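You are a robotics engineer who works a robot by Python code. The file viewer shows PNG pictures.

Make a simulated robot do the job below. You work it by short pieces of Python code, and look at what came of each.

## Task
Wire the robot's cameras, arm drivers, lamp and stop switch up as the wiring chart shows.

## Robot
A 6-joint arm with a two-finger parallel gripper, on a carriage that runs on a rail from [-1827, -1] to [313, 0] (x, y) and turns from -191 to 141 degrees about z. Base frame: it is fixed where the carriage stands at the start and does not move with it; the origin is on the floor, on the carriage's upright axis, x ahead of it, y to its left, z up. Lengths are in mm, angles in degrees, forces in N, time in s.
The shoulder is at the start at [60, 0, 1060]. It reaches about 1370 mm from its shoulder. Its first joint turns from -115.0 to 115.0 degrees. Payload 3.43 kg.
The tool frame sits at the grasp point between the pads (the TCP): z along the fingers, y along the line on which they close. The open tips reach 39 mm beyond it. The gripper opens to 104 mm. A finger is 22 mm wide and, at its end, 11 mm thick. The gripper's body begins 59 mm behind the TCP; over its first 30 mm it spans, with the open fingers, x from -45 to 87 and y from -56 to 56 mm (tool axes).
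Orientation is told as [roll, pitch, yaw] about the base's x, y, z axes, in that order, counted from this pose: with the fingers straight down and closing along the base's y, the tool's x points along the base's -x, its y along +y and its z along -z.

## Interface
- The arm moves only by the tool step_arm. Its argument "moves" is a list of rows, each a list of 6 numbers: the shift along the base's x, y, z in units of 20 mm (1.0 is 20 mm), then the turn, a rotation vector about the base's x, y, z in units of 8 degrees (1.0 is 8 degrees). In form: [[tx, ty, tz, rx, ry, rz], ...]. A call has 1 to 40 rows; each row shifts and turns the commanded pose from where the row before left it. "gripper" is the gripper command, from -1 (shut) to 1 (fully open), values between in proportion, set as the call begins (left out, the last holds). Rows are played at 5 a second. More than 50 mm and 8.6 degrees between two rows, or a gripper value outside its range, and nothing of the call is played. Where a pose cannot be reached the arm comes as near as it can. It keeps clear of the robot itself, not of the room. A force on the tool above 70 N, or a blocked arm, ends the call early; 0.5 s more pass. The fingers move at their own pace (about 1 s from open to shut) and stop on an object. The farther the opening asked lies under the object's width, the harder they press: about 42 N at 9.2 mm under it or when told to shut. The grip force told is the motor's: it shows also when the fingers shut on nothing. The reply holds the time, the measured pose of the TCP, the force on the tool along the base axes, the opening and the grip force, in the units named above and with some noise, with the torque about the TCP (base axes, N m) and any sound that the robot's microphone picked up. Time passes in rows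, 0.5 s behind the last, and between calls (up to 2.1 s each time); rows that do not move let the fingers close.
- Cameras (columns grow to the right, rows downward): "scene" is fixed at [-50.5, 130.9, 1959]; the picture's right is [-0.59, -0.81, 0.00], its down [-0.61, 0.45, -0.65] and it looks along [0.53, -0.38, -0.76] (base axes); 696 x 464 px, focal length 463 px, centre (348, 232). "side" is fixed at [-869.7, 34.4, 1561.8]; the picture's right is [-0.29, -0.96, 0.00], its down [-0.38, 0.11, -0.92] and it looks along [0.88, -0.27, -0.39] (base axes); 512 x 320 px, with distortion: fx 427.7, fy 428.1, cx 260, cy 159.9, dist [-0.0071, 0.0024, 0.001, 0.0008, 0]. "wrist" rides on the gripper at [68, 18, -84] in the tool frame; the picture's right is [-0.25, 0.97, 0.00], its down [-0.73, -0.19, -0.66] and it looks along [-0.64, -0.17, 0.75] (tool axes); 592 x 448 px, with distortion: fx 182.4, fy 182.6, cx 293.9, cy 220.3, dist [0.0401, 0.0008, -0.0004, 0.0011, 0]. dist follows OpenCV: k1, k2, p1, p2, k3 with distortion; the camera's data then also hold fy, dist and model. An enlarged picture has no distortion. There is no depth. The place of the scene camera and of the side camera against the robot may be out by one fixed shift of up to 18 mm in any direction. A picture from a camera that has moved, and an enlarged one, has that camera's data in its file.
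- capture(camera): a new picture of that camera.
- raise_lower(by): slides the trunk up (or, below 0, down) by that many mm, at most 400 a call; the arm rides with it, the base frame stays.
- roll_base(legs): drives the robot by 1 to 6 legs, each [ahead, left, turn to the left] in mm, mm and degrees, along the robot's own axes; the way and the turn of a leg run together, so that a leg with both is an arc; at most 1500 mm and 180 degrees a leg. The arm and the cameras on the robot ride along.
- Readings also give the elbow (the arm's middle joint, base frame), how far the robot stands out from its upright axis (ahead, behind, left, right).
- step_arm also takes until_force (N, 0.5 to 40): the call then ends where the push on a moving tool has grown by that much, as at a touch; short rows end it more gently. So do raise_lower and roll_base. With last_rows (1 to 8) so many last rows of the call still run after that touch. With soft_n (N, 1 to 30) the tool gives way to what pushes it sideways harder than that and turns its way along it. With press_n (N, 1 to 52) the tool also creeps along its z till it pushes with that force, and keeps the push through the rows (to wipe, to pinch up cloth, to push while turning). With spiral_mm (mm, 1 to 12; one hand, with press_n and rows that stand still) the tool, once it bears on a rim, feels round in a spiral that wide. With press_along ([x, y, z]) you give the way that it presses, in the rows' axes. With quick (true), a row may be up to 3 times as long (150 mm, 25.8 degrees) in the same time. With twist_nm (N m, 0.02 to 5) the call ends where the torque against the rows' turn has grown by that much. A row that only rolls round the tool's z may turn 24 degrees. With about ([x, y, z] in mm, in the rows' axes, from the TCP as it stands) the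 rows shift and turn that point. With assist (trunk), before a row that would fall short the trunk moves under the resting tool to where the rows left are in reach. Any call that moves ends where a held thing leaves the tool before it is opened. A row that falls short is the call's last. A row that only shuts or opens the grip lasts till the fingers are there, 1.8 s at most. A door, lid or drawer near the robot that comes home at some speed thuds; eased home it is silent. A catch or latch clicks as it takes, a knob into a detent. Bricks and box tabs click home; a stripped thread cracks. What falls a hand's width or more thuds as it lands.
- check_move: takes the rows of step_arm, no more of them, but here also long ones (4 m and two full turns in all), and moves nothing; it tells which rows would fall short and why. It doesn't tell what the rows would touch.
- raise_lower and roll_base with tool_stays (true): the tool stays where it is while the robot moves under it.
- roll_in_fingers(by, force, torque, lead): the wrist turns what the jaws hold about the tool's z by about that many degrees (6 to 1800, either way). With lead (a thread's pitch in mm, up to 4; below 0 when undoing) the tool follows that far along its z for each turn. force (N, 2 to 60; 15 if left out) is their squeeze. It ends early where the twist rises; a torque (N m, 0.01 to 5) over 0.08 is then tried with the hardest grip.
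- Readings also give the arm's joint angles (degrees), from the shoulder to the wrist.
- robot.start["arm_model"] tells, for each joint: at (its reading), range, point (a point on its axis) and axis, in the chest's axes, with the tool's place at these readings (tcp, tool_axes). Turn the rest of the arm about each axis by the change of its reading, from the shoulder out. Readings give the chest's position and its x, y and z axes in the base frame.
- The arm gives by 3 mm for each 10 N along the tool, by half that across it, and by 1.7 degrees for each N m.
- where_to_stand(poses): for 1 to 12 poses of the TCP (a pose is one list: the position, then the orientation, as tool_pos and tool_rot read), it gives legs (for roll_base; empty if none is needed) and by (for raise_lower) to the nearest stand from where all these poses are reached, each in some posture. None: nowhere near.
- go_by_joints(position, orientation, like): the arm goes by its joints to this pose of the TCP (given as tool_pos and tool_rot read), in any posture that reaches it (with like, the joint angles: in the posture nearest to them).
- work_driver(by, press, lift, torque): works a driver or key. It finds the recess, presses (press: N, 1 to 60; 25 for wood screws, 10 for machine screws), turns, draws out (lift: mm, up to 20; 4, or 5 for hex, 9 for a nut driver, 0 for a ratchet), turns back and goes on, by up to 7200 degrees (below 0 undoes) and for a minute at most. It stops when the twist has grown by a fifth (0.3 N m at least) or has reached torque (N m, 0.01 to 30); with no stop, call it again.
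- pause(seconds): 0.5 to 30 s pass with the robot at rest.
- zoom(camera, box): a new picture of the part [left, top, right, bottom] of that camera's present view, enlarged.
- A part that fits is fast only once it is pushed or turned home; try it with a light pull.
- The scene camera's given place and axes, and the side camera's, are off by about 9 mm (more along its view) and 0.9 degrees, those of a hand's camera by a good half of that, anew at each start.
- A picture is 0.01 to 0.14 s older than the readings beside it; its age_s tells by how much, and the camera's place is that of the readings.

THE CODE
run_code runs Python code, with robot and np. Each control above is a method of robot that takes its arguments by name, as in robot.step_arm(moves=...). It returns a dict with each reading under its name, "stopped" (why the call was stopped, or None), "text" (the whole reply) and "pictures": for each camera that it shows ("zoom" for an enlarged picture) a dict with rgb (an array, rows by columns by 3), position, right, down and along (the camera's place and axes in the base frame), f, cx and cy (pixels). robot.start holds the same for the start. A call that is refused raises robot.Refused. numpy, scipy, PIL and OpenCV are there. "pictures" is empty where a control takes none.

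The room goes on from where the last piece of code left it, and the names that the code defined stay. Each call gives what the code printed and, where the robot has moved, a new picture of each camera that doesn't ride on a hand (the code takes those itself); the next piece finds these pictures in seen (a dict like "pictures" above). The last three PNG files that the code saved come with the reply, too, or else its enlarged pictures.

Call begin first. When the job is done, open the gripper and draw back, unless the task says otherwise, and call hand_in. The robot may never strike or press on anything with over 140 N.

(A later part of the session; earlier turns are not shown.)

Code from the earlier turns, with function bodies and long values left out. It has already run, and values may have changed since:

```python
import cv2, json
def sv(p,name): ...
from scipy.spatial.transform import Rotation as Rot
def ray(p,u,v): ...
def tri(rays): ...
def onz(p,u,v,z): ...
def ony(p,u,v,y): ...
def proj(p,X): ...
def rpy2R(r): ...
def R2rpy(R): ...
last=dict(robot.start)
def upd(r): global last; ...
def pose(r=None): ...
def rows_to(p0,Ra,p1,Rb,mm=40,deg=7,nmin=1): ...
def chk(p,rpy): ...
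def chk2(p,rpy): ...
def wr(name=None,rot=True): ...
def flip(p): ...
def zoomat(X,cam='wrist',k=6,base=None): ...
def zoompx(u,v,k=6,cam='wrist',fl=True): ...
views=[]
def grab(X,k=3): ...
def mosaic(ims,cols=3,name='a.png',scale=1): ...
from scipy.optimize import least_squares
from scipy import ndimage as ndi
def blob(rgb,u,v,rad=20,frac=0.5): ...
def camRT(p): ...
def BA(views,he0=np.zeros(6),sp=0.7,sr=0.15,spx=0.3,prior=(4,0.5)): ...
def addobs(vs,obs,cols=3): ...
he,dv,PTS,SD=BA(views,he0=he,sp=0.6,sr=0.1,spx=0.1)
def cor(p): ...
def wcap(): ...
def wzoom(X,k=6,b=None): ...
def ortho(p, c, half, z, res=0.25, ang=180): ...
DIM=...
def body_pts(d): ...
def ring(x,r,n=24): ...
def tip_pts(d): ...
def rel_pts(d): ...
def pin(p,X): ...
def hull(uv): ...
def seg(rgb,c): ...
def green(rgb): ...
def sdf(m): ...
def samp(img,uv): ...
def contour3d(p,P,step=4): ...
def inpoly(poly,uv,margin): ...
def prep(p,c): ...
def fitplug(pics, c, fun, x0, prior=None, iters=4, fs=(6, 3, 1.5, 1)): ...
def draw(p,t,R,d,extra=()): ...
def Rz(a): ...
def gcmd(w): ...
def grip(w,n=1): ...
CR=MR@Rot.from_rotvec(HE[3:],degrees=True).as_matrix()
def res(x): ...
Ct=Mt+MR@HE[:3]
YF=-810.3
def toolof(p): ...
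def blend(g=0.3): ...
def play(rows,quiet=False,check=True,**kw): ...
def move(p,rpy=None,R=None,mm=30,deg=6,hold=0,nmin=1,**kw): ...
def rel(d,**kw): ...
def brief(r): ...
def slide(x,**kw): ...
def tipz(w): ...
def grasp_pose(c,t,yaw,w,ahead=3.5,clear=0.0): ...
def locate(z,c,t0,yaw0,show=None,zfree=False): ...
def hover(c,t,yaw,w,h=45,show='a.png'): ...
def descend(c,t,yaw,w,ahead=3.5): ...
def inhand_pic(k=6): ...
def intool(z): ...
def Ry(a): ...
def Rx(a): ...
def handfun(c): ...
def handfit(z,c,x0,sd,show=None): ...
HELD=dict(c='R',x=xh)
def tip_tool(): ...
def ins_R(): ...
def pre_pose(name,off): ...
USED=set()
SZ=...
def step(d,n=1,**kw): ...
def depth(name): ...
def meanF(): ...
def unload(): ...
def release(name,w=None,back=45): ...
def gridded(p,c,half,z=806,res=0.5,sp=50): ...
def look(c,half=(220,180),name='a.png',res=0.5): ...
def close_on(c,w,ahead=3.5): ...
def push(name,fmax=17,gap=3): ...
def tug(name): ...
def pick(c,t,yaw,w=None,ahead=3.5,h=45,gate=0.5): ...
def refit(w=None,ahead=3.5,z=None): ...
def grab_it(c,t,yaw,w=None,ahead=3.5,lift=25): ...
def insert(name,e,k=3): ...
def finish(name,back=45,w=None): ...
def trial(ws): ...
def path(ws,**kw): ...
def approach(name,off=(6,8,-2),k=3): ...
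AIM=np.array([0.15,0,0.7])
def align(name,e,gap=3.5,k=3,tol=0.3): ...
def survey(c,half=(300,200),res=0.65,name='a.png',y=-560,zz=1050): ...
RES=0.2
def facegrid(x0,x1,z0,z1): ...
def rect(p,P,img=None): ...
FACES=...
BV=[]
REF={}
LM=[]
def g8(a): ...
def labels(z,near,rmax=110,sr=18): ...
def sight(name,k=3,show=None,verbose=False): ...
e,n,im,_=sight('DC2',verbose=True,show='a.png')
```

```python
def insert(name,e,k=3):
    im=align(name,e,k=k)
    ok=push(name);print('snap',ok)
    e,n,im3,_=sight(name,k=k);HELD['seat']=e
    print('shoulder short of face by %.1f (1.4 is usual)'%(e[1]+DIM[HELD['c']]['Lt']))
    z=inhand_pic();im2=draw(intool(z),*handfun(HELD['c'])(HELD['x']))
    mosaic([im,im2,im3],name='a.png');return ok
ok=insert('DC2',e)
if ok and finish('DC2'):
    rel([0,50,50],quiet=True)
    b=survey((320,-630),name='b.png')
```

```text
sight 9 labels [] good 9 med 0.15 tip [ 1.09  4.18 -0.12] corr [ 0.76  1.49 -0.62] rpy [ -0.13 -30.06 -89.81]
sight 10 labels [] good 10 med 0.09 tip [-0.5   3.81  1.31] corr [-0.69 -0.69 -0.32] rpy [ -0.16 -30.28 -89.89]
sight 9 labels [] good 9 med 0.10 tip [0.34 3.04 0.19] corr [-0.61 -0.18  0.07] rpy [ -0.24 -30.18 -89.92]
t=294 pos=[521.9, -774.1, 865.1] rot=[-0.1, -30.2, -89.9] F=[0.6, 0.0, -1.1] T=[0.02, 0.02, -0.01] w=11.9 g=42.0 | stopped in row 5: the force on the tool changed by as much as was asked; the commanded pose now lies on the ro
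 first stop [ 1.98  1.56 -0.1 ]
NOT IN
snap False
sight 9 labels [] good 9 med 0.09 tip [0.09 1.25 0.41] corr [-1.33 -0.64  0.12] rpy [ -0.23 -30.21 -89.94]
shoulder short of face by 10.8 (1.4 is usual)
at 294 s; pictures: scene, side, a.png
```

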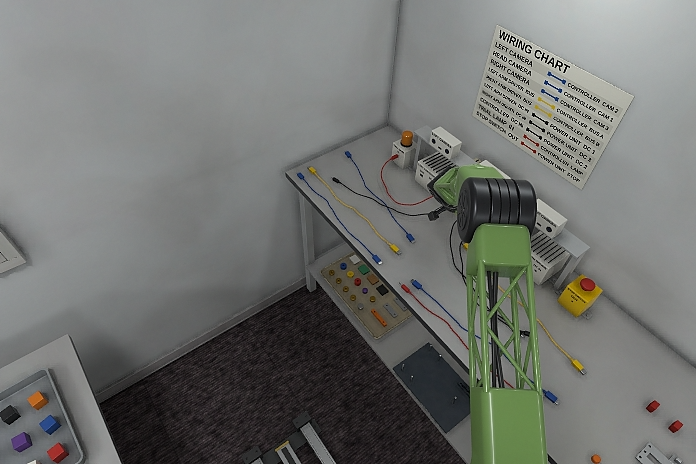

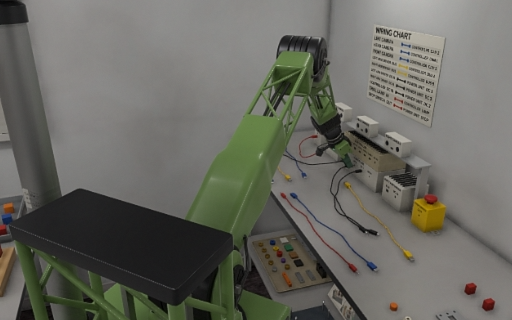

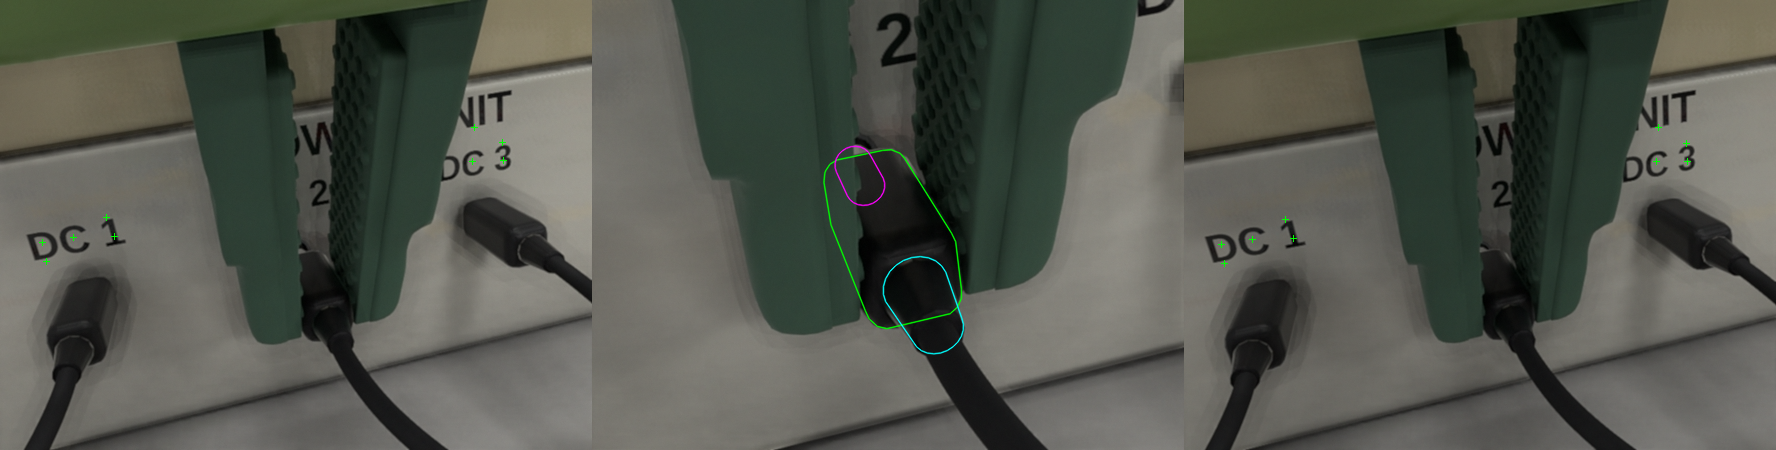

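```python
def push(name,fmax=17,gap=3.5):
    Lt=DIM[HELD['c']]['Lt'];snap=False
    for j in range(2):
        n=int((gap+Lt+3)/0.6)
        r=step([0,-0.6*n,0],n=n,until_force=6+2*j,quiet=True);dp=depth(name);print(' stop',r['ft_force'],dp);snap|='heard' in r['text']
        if dp[1]<-1.5 or snap: break
    if dp[1]>-1.5 and not snap:
        e,n,im,_=sight(name)
        if e[1]>-0.3: print('NOT IN');return False
    for i in range(14):
        r=step([0,-2,0],n=3,until_force=20,quiet=True);dp=depth(name)
        h=[l for l in r['text'].split('\n') if 'heard' in l];snap|=bool(h)
        print('  ',r['ft_force'],dp,h)
        if r['stopped'] or r['ft_force'][1]>(fmax if snap else fmax+6): break
    return snap
def align(name,e,gap=3.5,k=3,tol=0.45):
    for i in range(4):
        g=1 if i==0 else 0.6
        step(g*np.array([AIM[0]-e[0],gap-e[1],AIM[2]-e[2]]),quiet=True,n=2)
        e2,n,im,R2=sight(name,k=k)
        if n<2: break
        e=e2
        if abs(e[0]-AIM[0])<tol and abs(e[2]-AIM[2])<tol: break
    return im
def seated(name,k=3):
    e,n,im3,_=sight(name,k=k);HELD['seat']=e
    s=e[1]+DIM[HELD['c']]['Lt'];print('shoulder short of face by %.1f (1.4 is usual)'%s);return s,im3
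ok=push('DC2');s,im=seated('DC2')
if ok and s<2.5 and finish('DC2'):
    rel([0,50,50],quiet=True)
    b=survey((320,-630),name='b.png')
```

```text
stop [0.5, 1.7, -0.2] [ 0.48 -2.6  -0.36]
   [0.4, 7.8, -1.7] [ 0.36 -2.63 -0.38] []
   [-1.1, 9.8, 0.2] [ 1.5  -2.66  1.  ] []
   [-0.8, 8.4, -0.5] [-0.6  -5.46  1.1 ] []
   [-0.5, 8.7, -1.7] [ 0.6  -7.76 -0.2 ] ['heard: snap']
   [-3.1, 14.5, -0.3] [ 0.66 -8.19 -0.22] []
   [-3.3, 18.6, -1.2] [ 0.6  -8.15 -0.18] []
sight 10 labels [] good 10 med 0.10 tip [ 0.12 -8.13  0.43] corr [ 0.46  0.7  -1.1 ] rpy [ -0.38 -29.27 -89.87]
shoulder short of face by 1.4 (1.4 is usual)
pull -2.1 N, moved 0.1
reseat [ 0.36  5.85 -0.25] [ 0.62 -8.13 -0.18]
F [ 0.75  0.89 -0.04]
t=314 pos=[519.8, -760.5, 905.1] rot=[-0.3, -30.1, -89.9] F=[-1.2, 0.3, 0.2] T=[-0.01, 0.02, -0.01] w=18.8 g=0.0
at 317 s; pictures: scene, side, f.png, b.png
```

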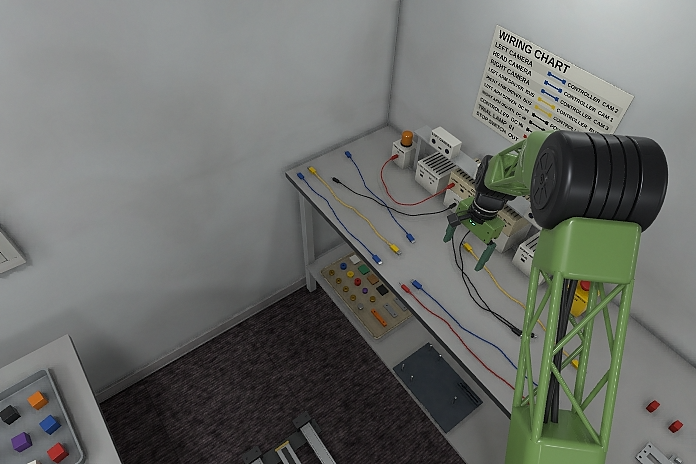

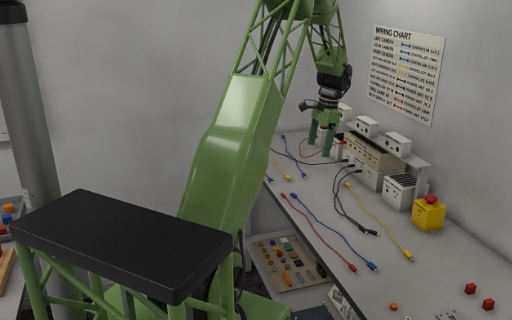

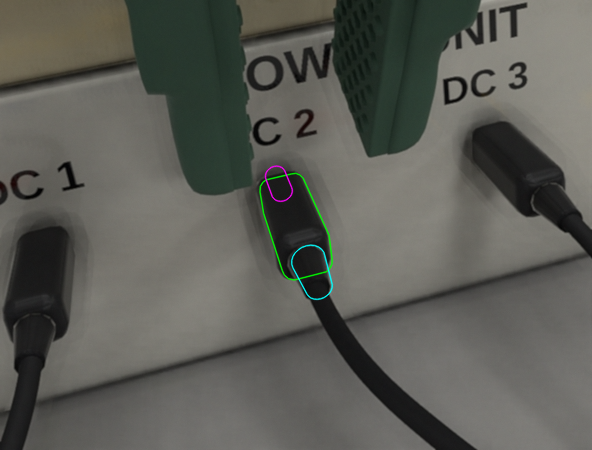

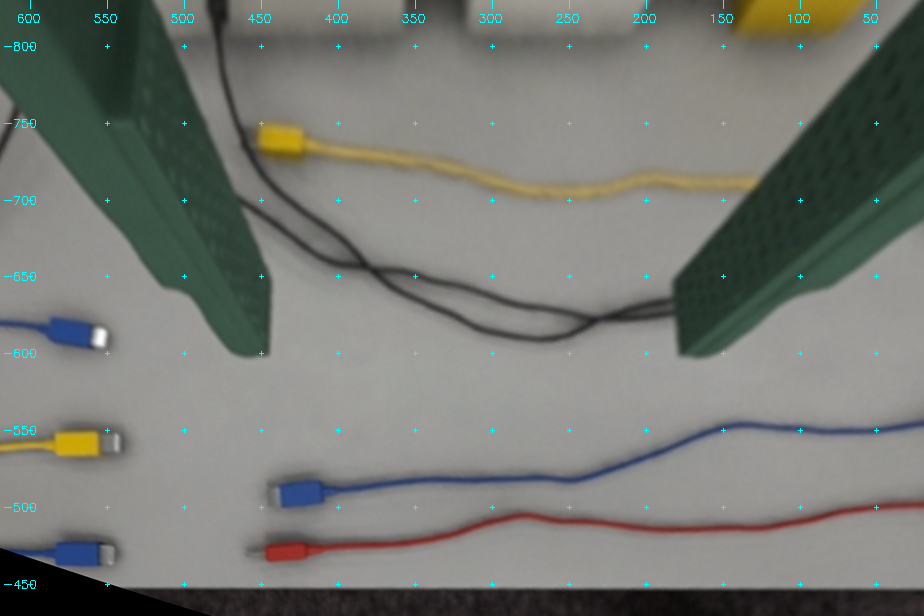

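```python
play([[0]*6]*2,gripper=gcmd(22),check=False)
p,R=pose()
ims=[]
for cam in ('scene','side'):
    z=zoomat(p+R@[0,0,-90],cam,5);im=z['rgb'].copy()
    for zz in (-59,-89):
        B=np.array([[x,y,zz] for x,y in((-45,-56),(-45,56),(45,56),(45,-56))])@R.T+p
        cv2.polylines(im,[pin(z,B).astype(np.int32)],True,(255,255,0),1)
    for X in ([0,0,0],[0,0,22],[0,0,-215],[68,18,-84]):
        u=pin(z,p+R@X);cv2.drawMarker(im,(int(u[0]),int(u[1])),(255,0,0),cv2.MARKER_CROSS,9,1)
    ims.append(im)
mosaic(ims,cols=2)
b=intool(wcap())
for uv in ((100,185),(478,133)):
    o,d=ray(b,*uv);print(o+d*(-59-o[2])/d[2],o+d*(25-o[0])/d[0])
```

```text
t=318 pos=[338.4, -560.0, 1048.8] rot=[-0.1, 9.9, -90.0] F=[0.7, 0.3, 0.8] T=[0.01, 0.02, -0.03] w=22.0 g=0.1 | mean force: [0.1, -0.08, 0.15]
[ 19.6   55.68 -59.  ] [ 25.    51.61 -62.11]
[ 19.79 -58.49 -59.  ] [ 25.   -50.43 -62.01]
at 318 s; pictures: scene, side, a.png
```

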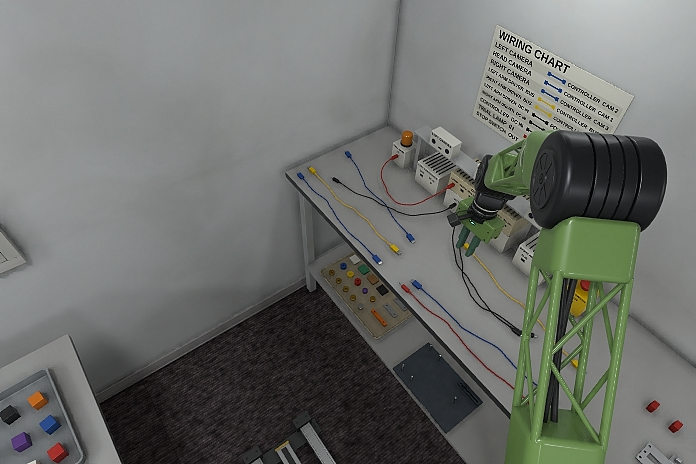

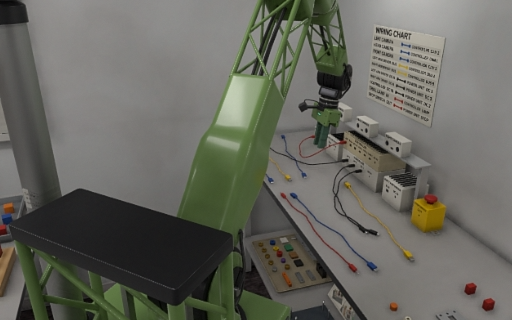

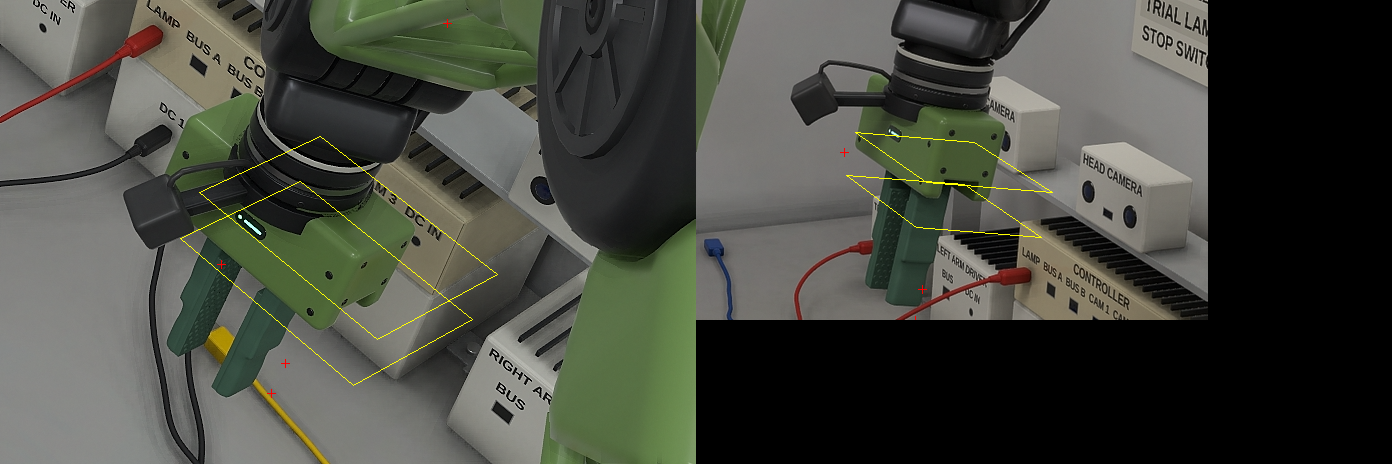

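```python
path([([380,-660,990],[0,-5,-25]),([400,-700,940],[0,-15,-5]),([415,-722,900],[0,-30,-5])],gripper=gcmd(22))
t,yaw,g=hover('Y',[449,-739,806],-7,22,show='h.png');print(last['joint angles'])
zs=zoomat([430,-760,880],'side',5);sv(zs,'b.png')
```

```text
t=322 pos=[416.6, -721.1, 901.1] rot=[0.1, -29.8, -4.8] F=[-0.3, 0.1, 0.8] T=[-0.02, 0.03, 0.01] w=22.0 g=0.1
joints [4.3, 53.1, 0.0, 92.4, 60.0, 24.0, -98.6]
t=324 pos=[425.1, -736.4, 873.2] rot=[0.2, -29.8, -7.2] F=[-0.5, 0.0, -0.6] T=[0.0, 0.02, 0.01] w=22.0 g=0.1
plug Y [ 449.89 -738.81   -6.91] med 0.97 inl 0.78
[4.3, 55.6, 0.0, 90.3, 61.5, 22.5, -98.0]
at 323 s; pictures: scene, side, h.png, b.png
```

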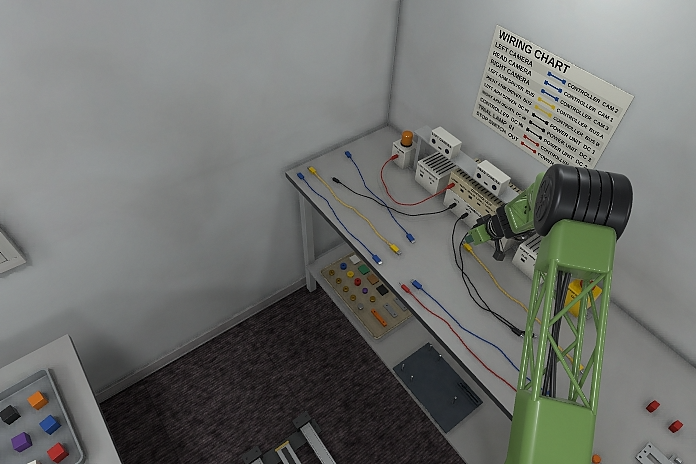

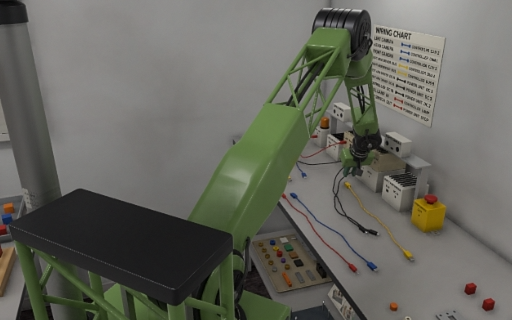

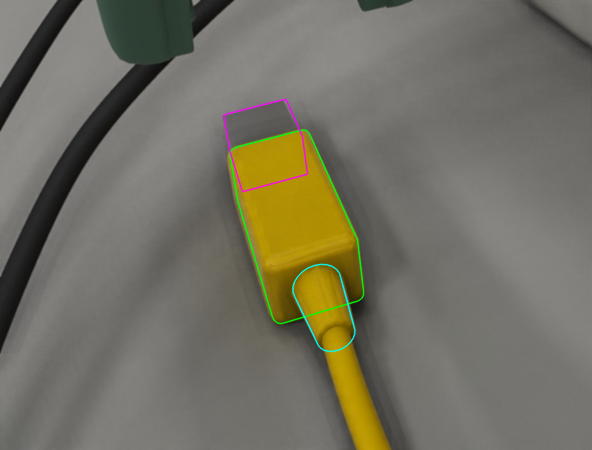

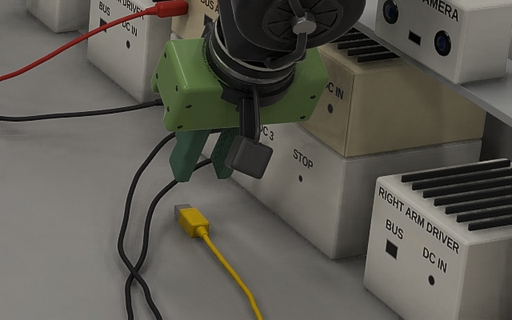

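```python
ims=grab_it('Y',t,yaw,22,lift=10)
rel([-15,2,20]);HELD['z1']=inhand_pic();im=refit(22)
mosaic(ims+[im],name='h.png')
```

```text
t=327 pos=[426.2, -736.0, 826.7] rot=[0.1, -29.8, -7.2] F=[0.3, 0.4, -0.3] T=[-0.01, 0.01, 0.01] w=22.0 g=0.0 | stopped in row 13: the force on the tool changed by as much as was asked; the commanded pose now lies on the r
low corner z 800.4
t=328 pos=[426.3, -735.9, 826.6] rot=[0.2, -29.8, -7.2] F=[0.4, -1.0, 0.7] T=[-0.01, -0.01, 0.04] w=14.7 g=42.0 | mean force: [-0.08, 0.06, 0.26]
t=329 pos=[426.3, -735.5, 837.7] rot=[-0.1, -29.8, -7.1] F=[0.1, 1.1, -0.1] T=[-0.04, 0.0, 0.0] w=14.7 g=41.5
in hand [ 22.66   0.02 -19.97   0.09   0.01  -0.01] med 2.12 inl 0.49
t=330 pos=[412.0, -732.4, 857.6] rot=[0.0, -29.9, -7.3] F=[-0.7, 0.0, -0.3] T=[0.02, 0.03, -0.04] w=14.7 g=42.1
in hand [ 22.46   0.05 -19.8    0.    -0.     0.16] med 1.62 inl 0.62
at 330 s; pictures: scene, side, h.png
```

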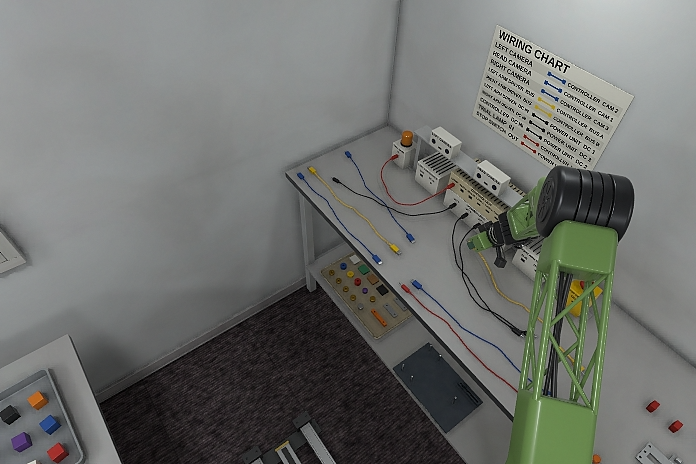

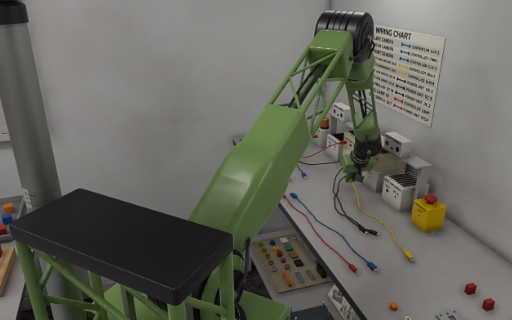

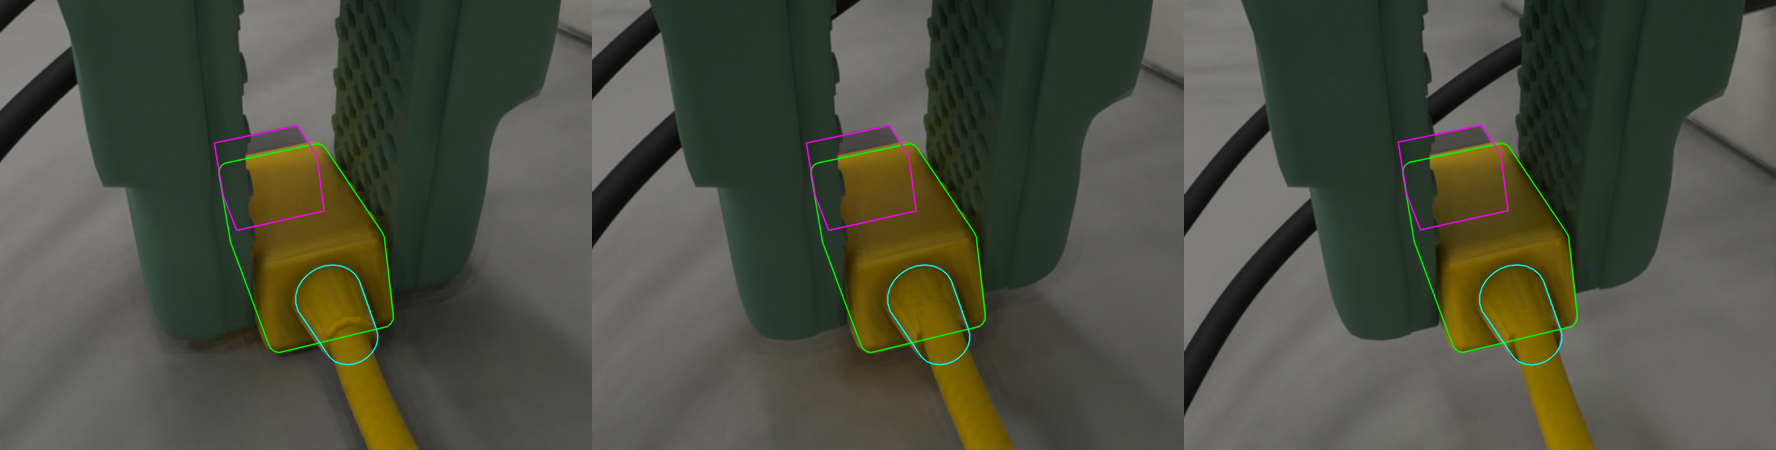

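```python
path([([410,-715,915],[0,-20,-7]),([470,-680,935],[0,-12,-20]),([535,-670,938],[0,-12,-80]),([535,-705,936],[0,-30,-90])])
e,n=approach('BUSB',off=(4,9,-3))
```

```text
t=334 pos=[535.0, -705.1, 936.3] rot=[-0.1, -30.3, -89.7] F=[0.2, -0.3, 0.5] T=[0.0, -0.02, -0.04] w=15.1 g=42.2
joints [-10.5, 56.6, 0.0, 76.8, -43.9, 36.6, 88.5]
t=336 pos=[532.8, -765.7, 930.6] rot=[-0.3, -30.2, -89.7] F=[0.2, 0.1, 0.1] T=[-0.03, -0.01, -0.02] w=14.9 g=41.9
in hand [ 22.27  -0.19 -19.8    0.07   0.01   0.45] med 1.89 inl 0.54
sight 29 labels ['BUSA', 'CAM2'] good 31 med 0.10 tip [ 3.08  8.5  -3.3 ] corr [-1.18 -0.32 -0.38] rpy [ -0.26 -30.11 -89.65]
at 336 s; pictures: scene, side, a.png
```

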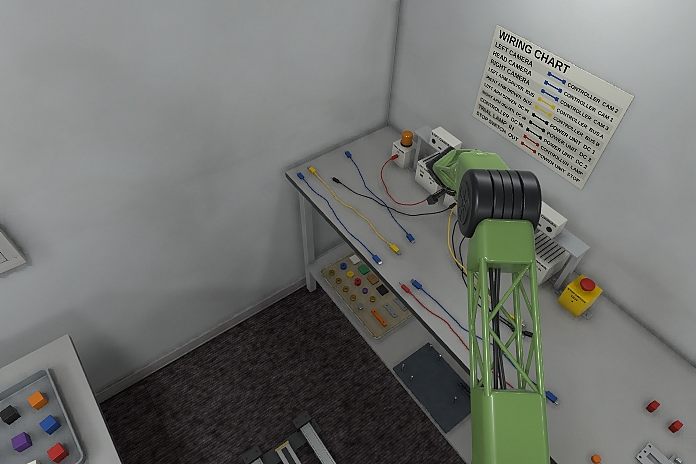

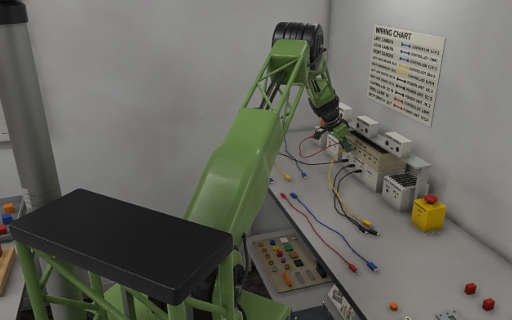

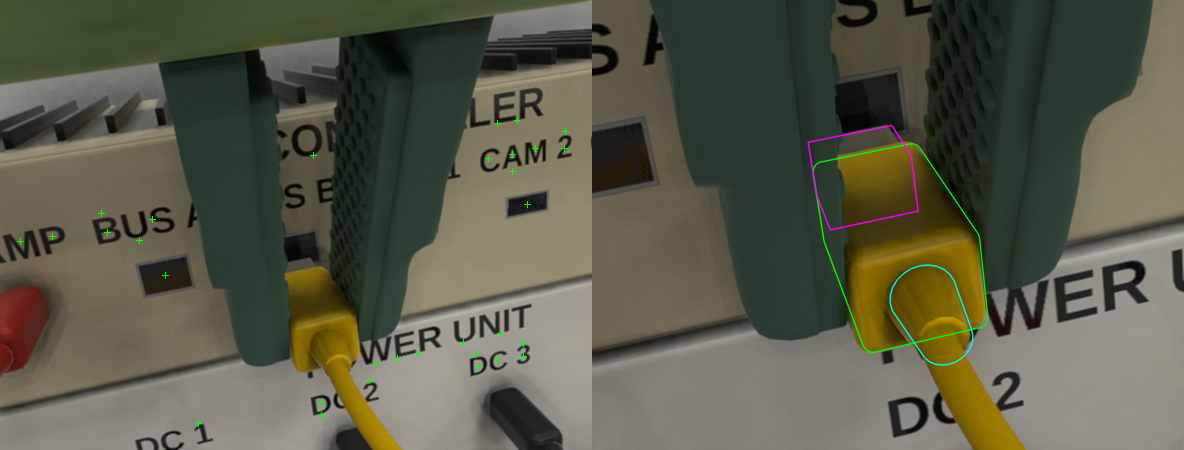

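```python
ok=insert('BUSB',e)
```

```text
sight 29 labels ['BUSA', 'CAM2'] good 31 med 0.10 tip [ 0.59  3.33 -0.07] corr [-0.41 -0.17 -0.77] rpy [ -0.28 -30.12 -89.62]
sight 29 labels ['BUSA', 'CAM2'] good 31 med 0.08 tip [1.03 3.36 0.48] corr [-1.08 -0.12 -0.51] rpy [ -0.29 -30.16 -89.64]
sight 31 labels ['BUSA', 'CAM2'] good 33 med 0.10 tip [-0.43  3.06  1.  ] corr [ 0.   -0.09 -0.2 ] rpy [ -0.24 -30.17 -89.62]
sight 29 labels ['BUSA', 'CAM2'] good 31 med 0.08 tip [-0.04  3.59  0.99] corr [-1.08 -0.4  -0.18] rpy [ -0.26 -30.15 -89.66]
 stop [0.3, 1.4, -1.5] [-0.18 -3.86  1.3 ]
   [0.8, 6.8, -0.7] [-0.3  -3.86  1.21] []
   [-1.6, 9.4, -1.4] [ 0.36 -6.06  1.11] []
   [-3.1, 14.1, -1.8] [ 1.18 -6.79  1.59] []
   [-1.1, 10.0, -0.8] [ 1.18 -9.32  2.05] ['heard: snap']
   [-2.2, 10.5, -1.3] [  0.98 -10.42   1.35] []
   [-4.6, 20.6, -2.0] [  1.08 -10.42   1.27] []
snap True
sight 28 labels ['BUSA', 'CAM2'] good 30 med 0.08 tip [  0.39 -10.2    0.94] corr [-0.72 -0.48 -0.6 ] rpy [ -0.47 -29.43 -89.75]
shoulder short of face by 2.3 (1.4 is usual)
at 347 s; pictures: scene, side, a.png
```

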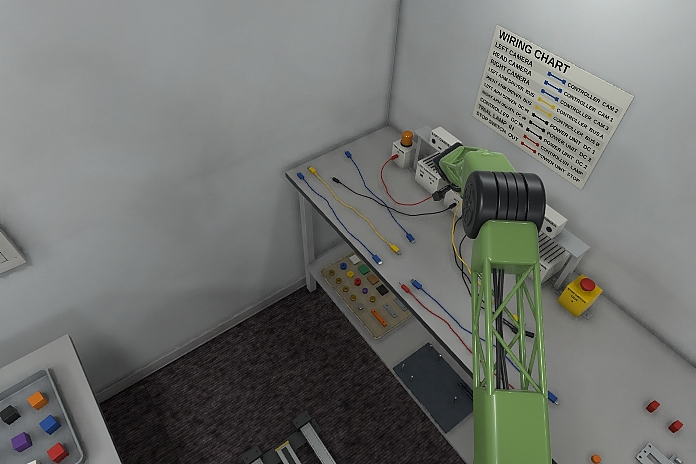

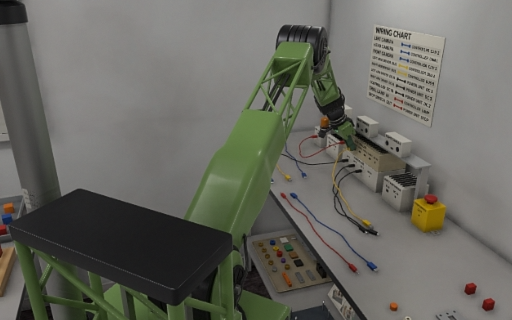

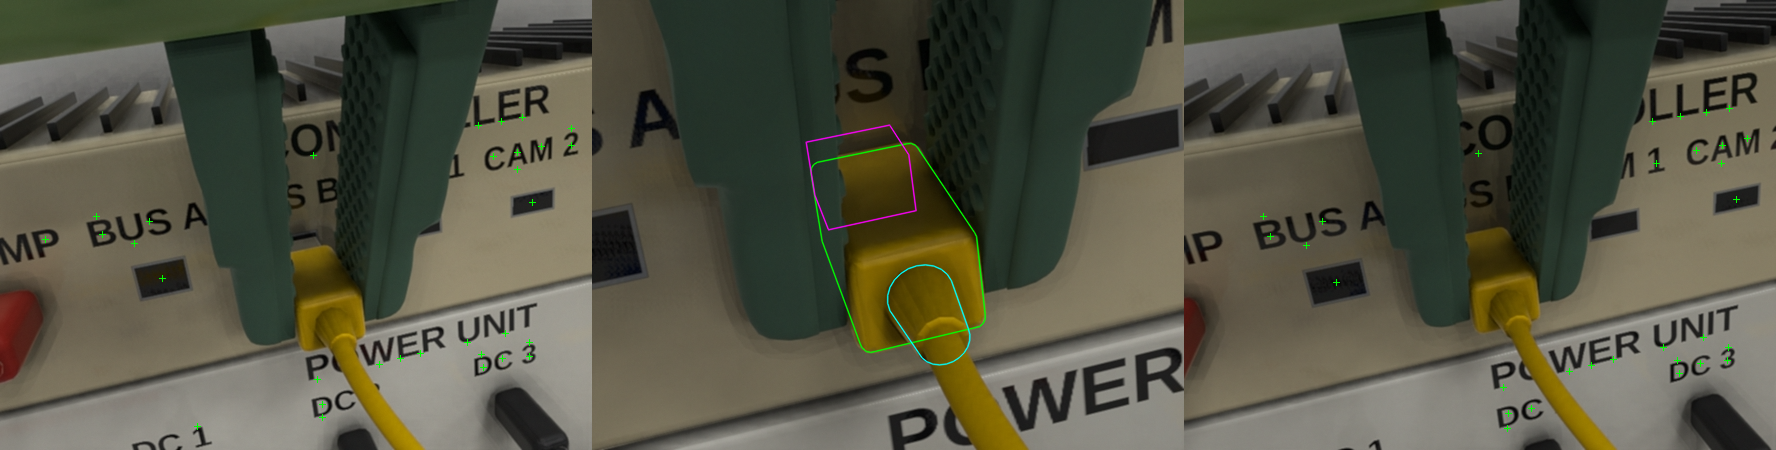

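```python
if finish('BUSB'):
    rel([0,50,30],quiet=True)
    move([440,-735,1000],[0,5,-90],gripper=1)
    b=wcap();z=wzoom([520,-795,900],4,b);sv(z,'c.png')
    move([220,-590,950],[0,10,-90],gripper=1)
    b=wcap();z=wzoom([190,-640,805],2.2,b);o=gridded(z,(190,-640),(110,80),res=0.25,sp=20);sv(o,'b.png')
```

```text
pull -4.1 N, moved -0.0
reseat [-1.32  4.61 -0.19] [  1.14 -10.43   1.34]
F [0.73 0.3  0.03]
t=361 pos=[530.5, -761.9, 974.9] rot=[0.0, -30.1, -89.7] F=[0.5, -0.7, -1.1] T=[0.04, 0.01, 0.02] w=21.6 g=0.0
t=364 pos=[439.9, -733.7, 1000.5] rot=[-0.3, 5.1, -90.0] F=[-0.4, -0.4, 0.7] T=[0.0, -0.04, -0.01] w=104.1 g=0.0
t=366 pos=[219.3, -589.3, 950.0] rot=[0.0, 9.8, -90.0] F=[-0.2, -0.5, -0.1] T=[0.01, 0.01, 0.02] w=104.1 g=0.0
at 366 s; pictures: scene, side, f.png, c.png, b.png
```

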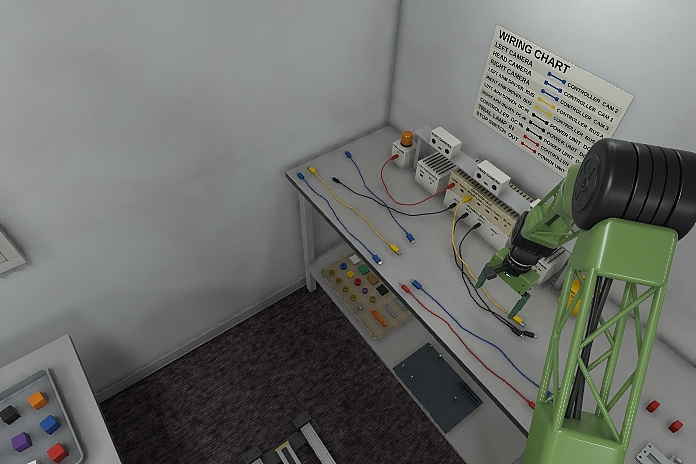

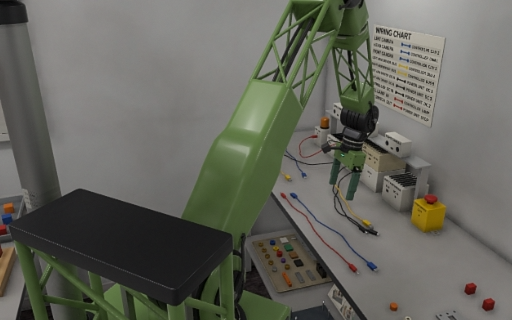

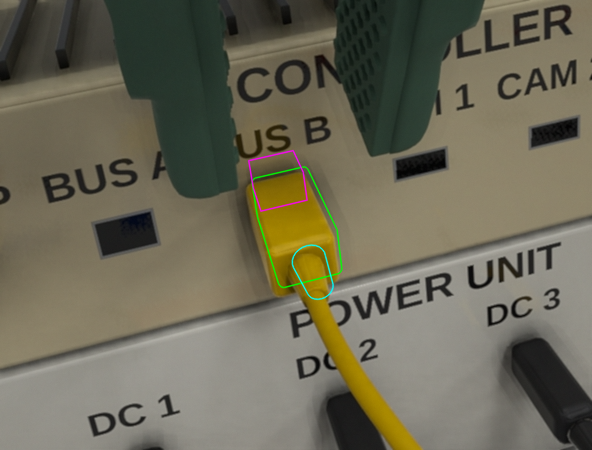

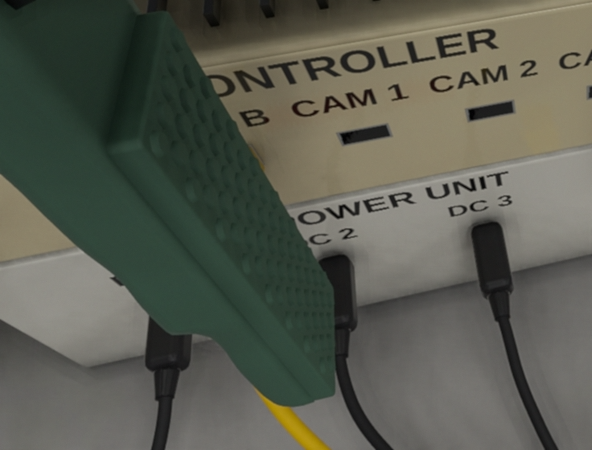

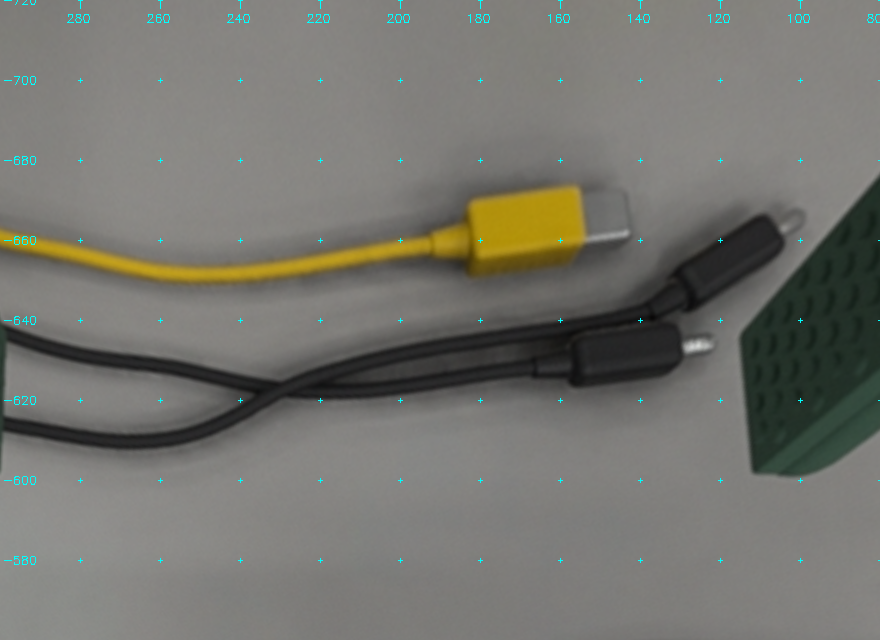

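```python
path([([210,-630,950],[0,-10,-130]),([190,-655,920],[0,-30,-172])],gripper=gcmd(21))
ok=pick('Y',[156,-663,806],-174,w=21,ahead=4.5)
```

```text
t=370 pos=[190.2, -655.1, 920.1] rot=[-0.2, -30.0, -172.3] F=[-0.4, 0.4, 0.0] T=[-0.01, 0.01, 0.01] w=21.3 g=0.1
joints [1.8, 48.7, 0.0, 101.8, -31.0, 52.2, 149.3]
t=370 pos=[181.6, -660.6, 871.0] rot=[-0.1, -30.1, -173.9] F=[-0.5, 0.4, 1.1] T=[-0.02, -0.05, 0.0] w=21.3 g=0.1
plug Y [ 157.61 -661.84 -173.14] med 0.95 inl 0.77
t=374 pos=[183.4, -657.5, 826.9] rot=[-0.1, -30.0, -173.2] F=[0.7, 0.0, 0.5] T=[0.01, -0.02, 0.02] w=21.3 g=0.0 | stopped in row 11: the force on the tool changed by as much as was asked; the commanded pose now lies on the r
low corner z 800.8
t=375 pos=[183.4, -657.6, 826.9] rot=[-0.1, -30.0, -173.2] F=[-0.2, 0.1, 0.1] T=[0.03, -0.01, 0.02] w=15.5 g=42.1 | mean force: [-0.1, -0.44, 0.07]
t=376 pos=[182.9, -657.2, 850.8] rot=[-0.2, -30.0, -173.2] F=[-0.3, 0.9, -1.9] T=[-0.01, -0.03, 0.02] w=15.5 g=41.8
in hand [ 26.37  -0.   -19.97   0.03   0.     0.06] med 0.66 inl 0.77
at 376 s; pictures: scene, side, h.png
```

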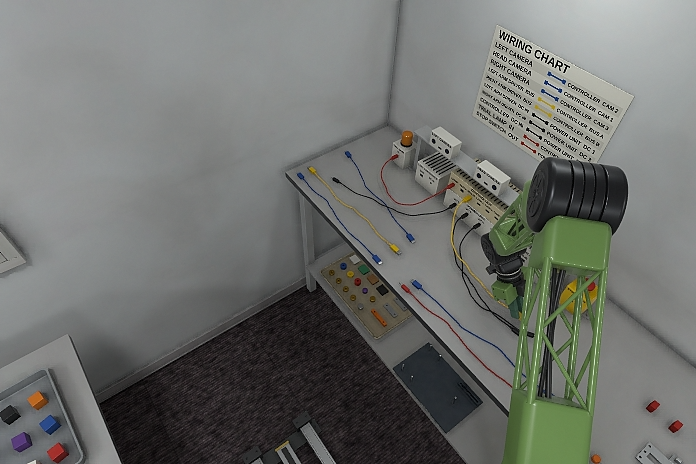

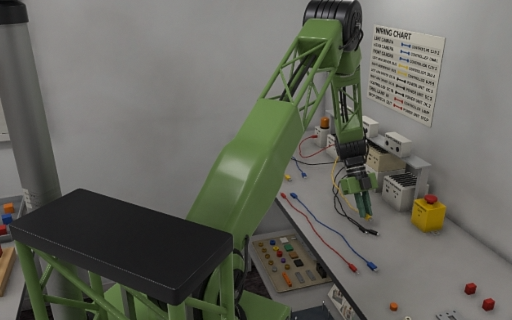

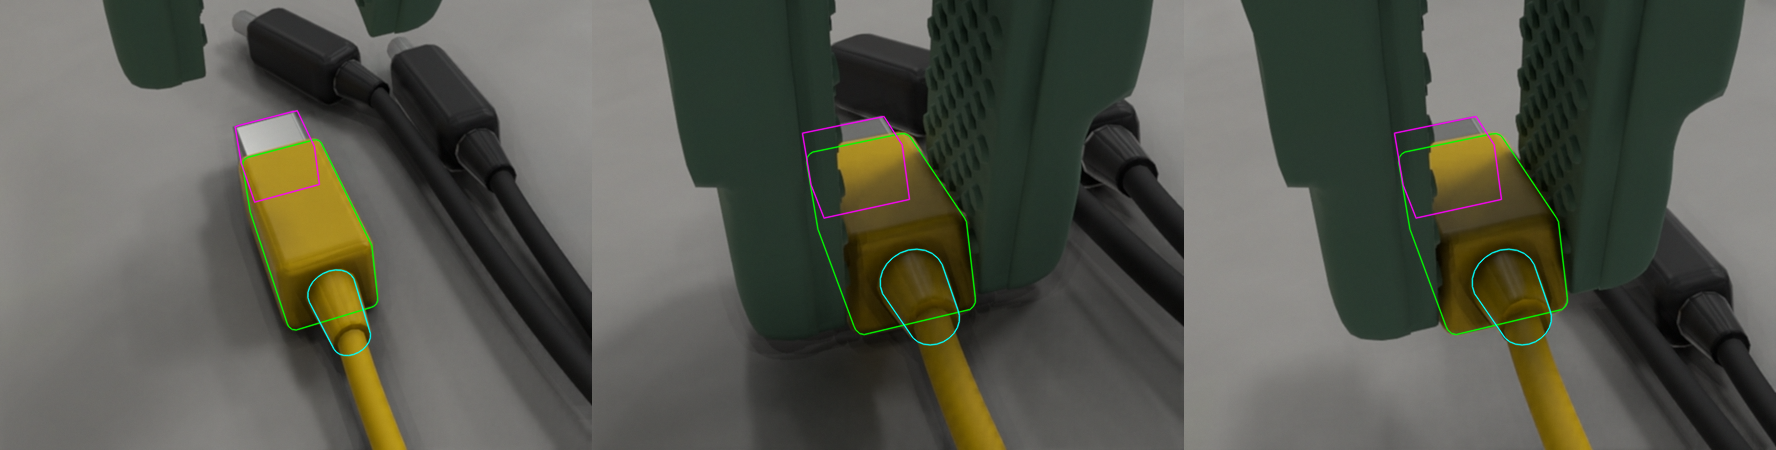

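```python
path([([230,-680,875],[0,-30,-150]),([290,-715,868],[0,-30,-90])])
e,n=approach('RBUS',off=(3,8,-2))
if n>=3:
    ok=insert('RBUS',e)
```

```text
t=380 pos=[289.9, -715.9, 868.1] rot=[0.1, -30.1, -90.0] F=[-0.3, -0.6, 0.1] T=[-0.02, 0.0, 0.04] w=15.5 g=42.0
joints [0.5, 51.1, 0.0, 106.1, -89.4, 20.4, 129.4]
t=381 pos=[290.9, -764.2, 864.0] rot=[0.1, -30.1, -90.1] F=[0.2, 0.3, 0.4] T=[0.02, -0.04, 0.02] w=15.5 g=42.0
in hand [ 26.19  -0.28 -20.09   0.54   0.01  -0.02] med 1.36 inl 0.66
sight 4 labels [] good 4 med 0.09 tip [ 3.31  7.16 -1.09] corr [-0.32 -0.12  0.27] rpy [  0.11 -30.07 -90.27]
sight 4 labels [] good 4 med 0.08 tip [0.15 4.23 0.45] corr [-0.21  0.22 -0.49] rpy [  0.09 -30.06 -90.  ]
 stop [-0.6, 0.1, 0.1] [ 1.98  1.99 -0.68]
 stop [0.6, 1.2, 0.2] [ 0.75 -4.71  0.02]
   [0.4, 7.3, -0.9] [ 0.75 -4.74 -0.02] []
   [0.3, 10.2, -0.1] [ 0.91 -5.63  1.18] []
   [-0.1, 10.1, -0.6] [ 0.91 -8.03  1.18] []
   [-0.8, 12.9, -0.9] [  1.31 -10.83   1.28] ['heard: snap']
   [-0.4, 16.0, -0.2] [  1.25 -10.89   1.21] []
   [-0.8, 20.2, -1.2] [  1.29 -10.96   1.24] []
snap True
sight 4 labels ['RDC'] good 5 med 0.17 tip [ -0.04 -10.75   0.68] corr [-0.09 -0.14 -0.35] rpy [ -0.04 -29.34 -90.06]
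shoulder short of face by 1.7 (1.4 is usual)
at 392 s; pictures: scene, side, a.png
```

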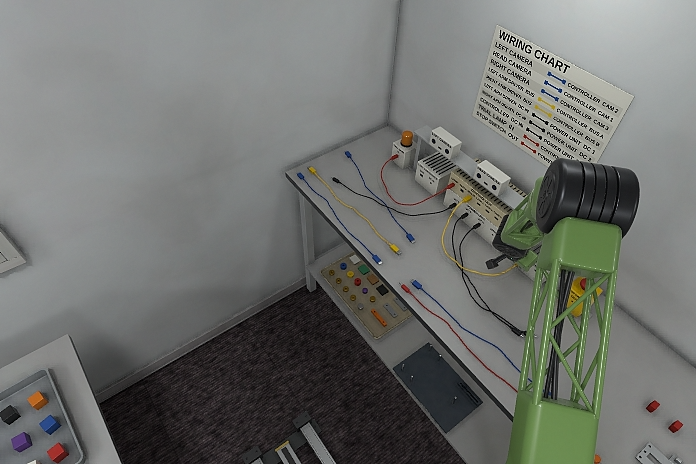

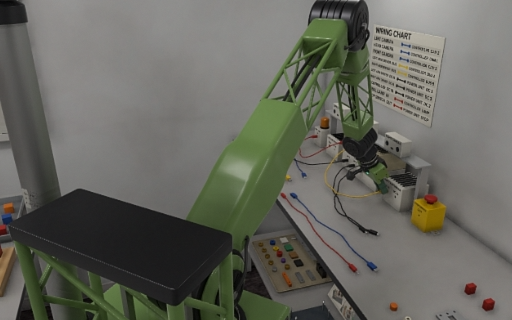

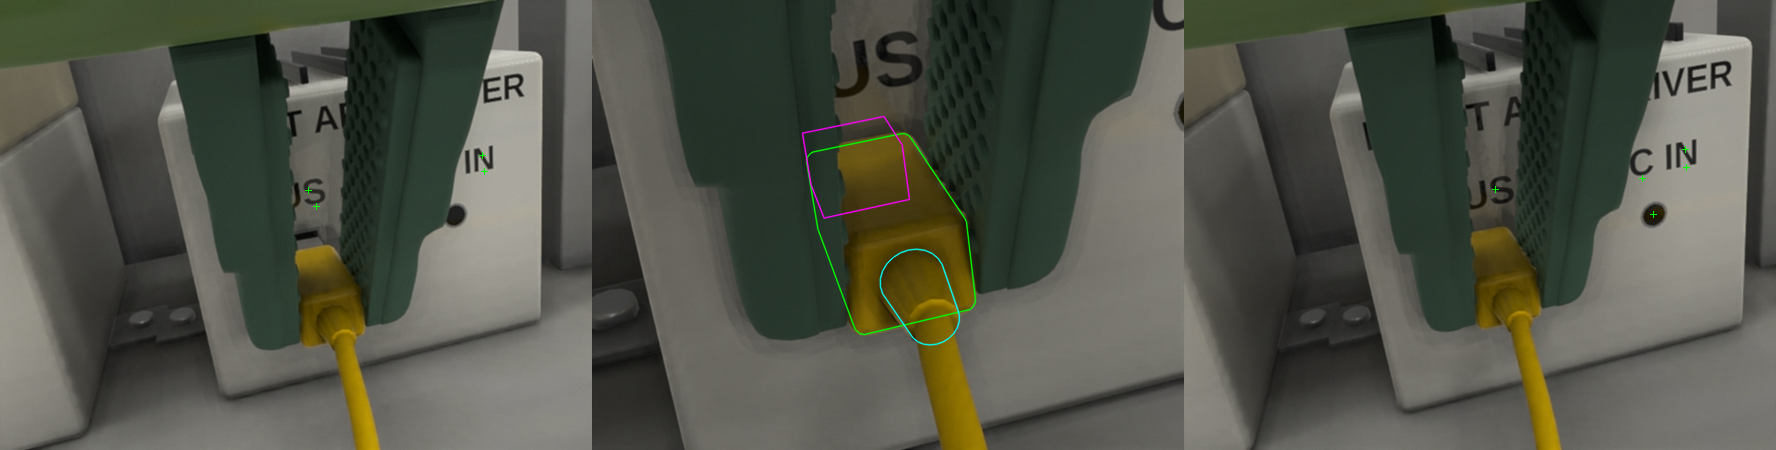

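```python
if finish('RBUS'):
    rel([0,50,50],quiet=True)
    move([330,-640,970],[0,5,-90],gripper=1)
    b=wcap();sv(b,'b.png')
    z1=wzoom([380,-657,805],5,b);z2=wzoom([230,-622,805],5,b)
    move([230,-600,950],[0,10,-90],gripper=1)
    b=wcap();z3=wzoom([230,-622,805],5,b)
    mosaic([z1['rgb'],z2['rgb'],z3['rgb']],name='c.png')
```

```text
pull -4.0 N, moved 0.1
reseat [-0.78  4.32  0.23] [  1.22 -10.87   1.35]
F [ 0.06  0.77 -0.2 ]
t=405 pos=[287.3, -759.3, 904.5] rot=[0.1, -30.1, -90.1] F=[-1.2, -0.3, -0.2] T=[0.0, 0.02, 0.02] w=21.6 g=0.1
t=408 pos=[331.0, -641.2, 969.8] rot=[-0.2, 5.0, -90.0] F=[-0.2, -0.1, 0.1] T=[-0.03, -0.01, 0.05] w=104.1 g=0.0
t=409 pos=[228.6, -599.9, 948.4] rot=[0.1, 9.9, -89.8] F=[-0.3, -0.8, 0.1] T=[-0.01, 0.02, -0.01] w=104.1 g=0.0
at 409 s; pictures: scene, side, f.png, b.png, c.png
```

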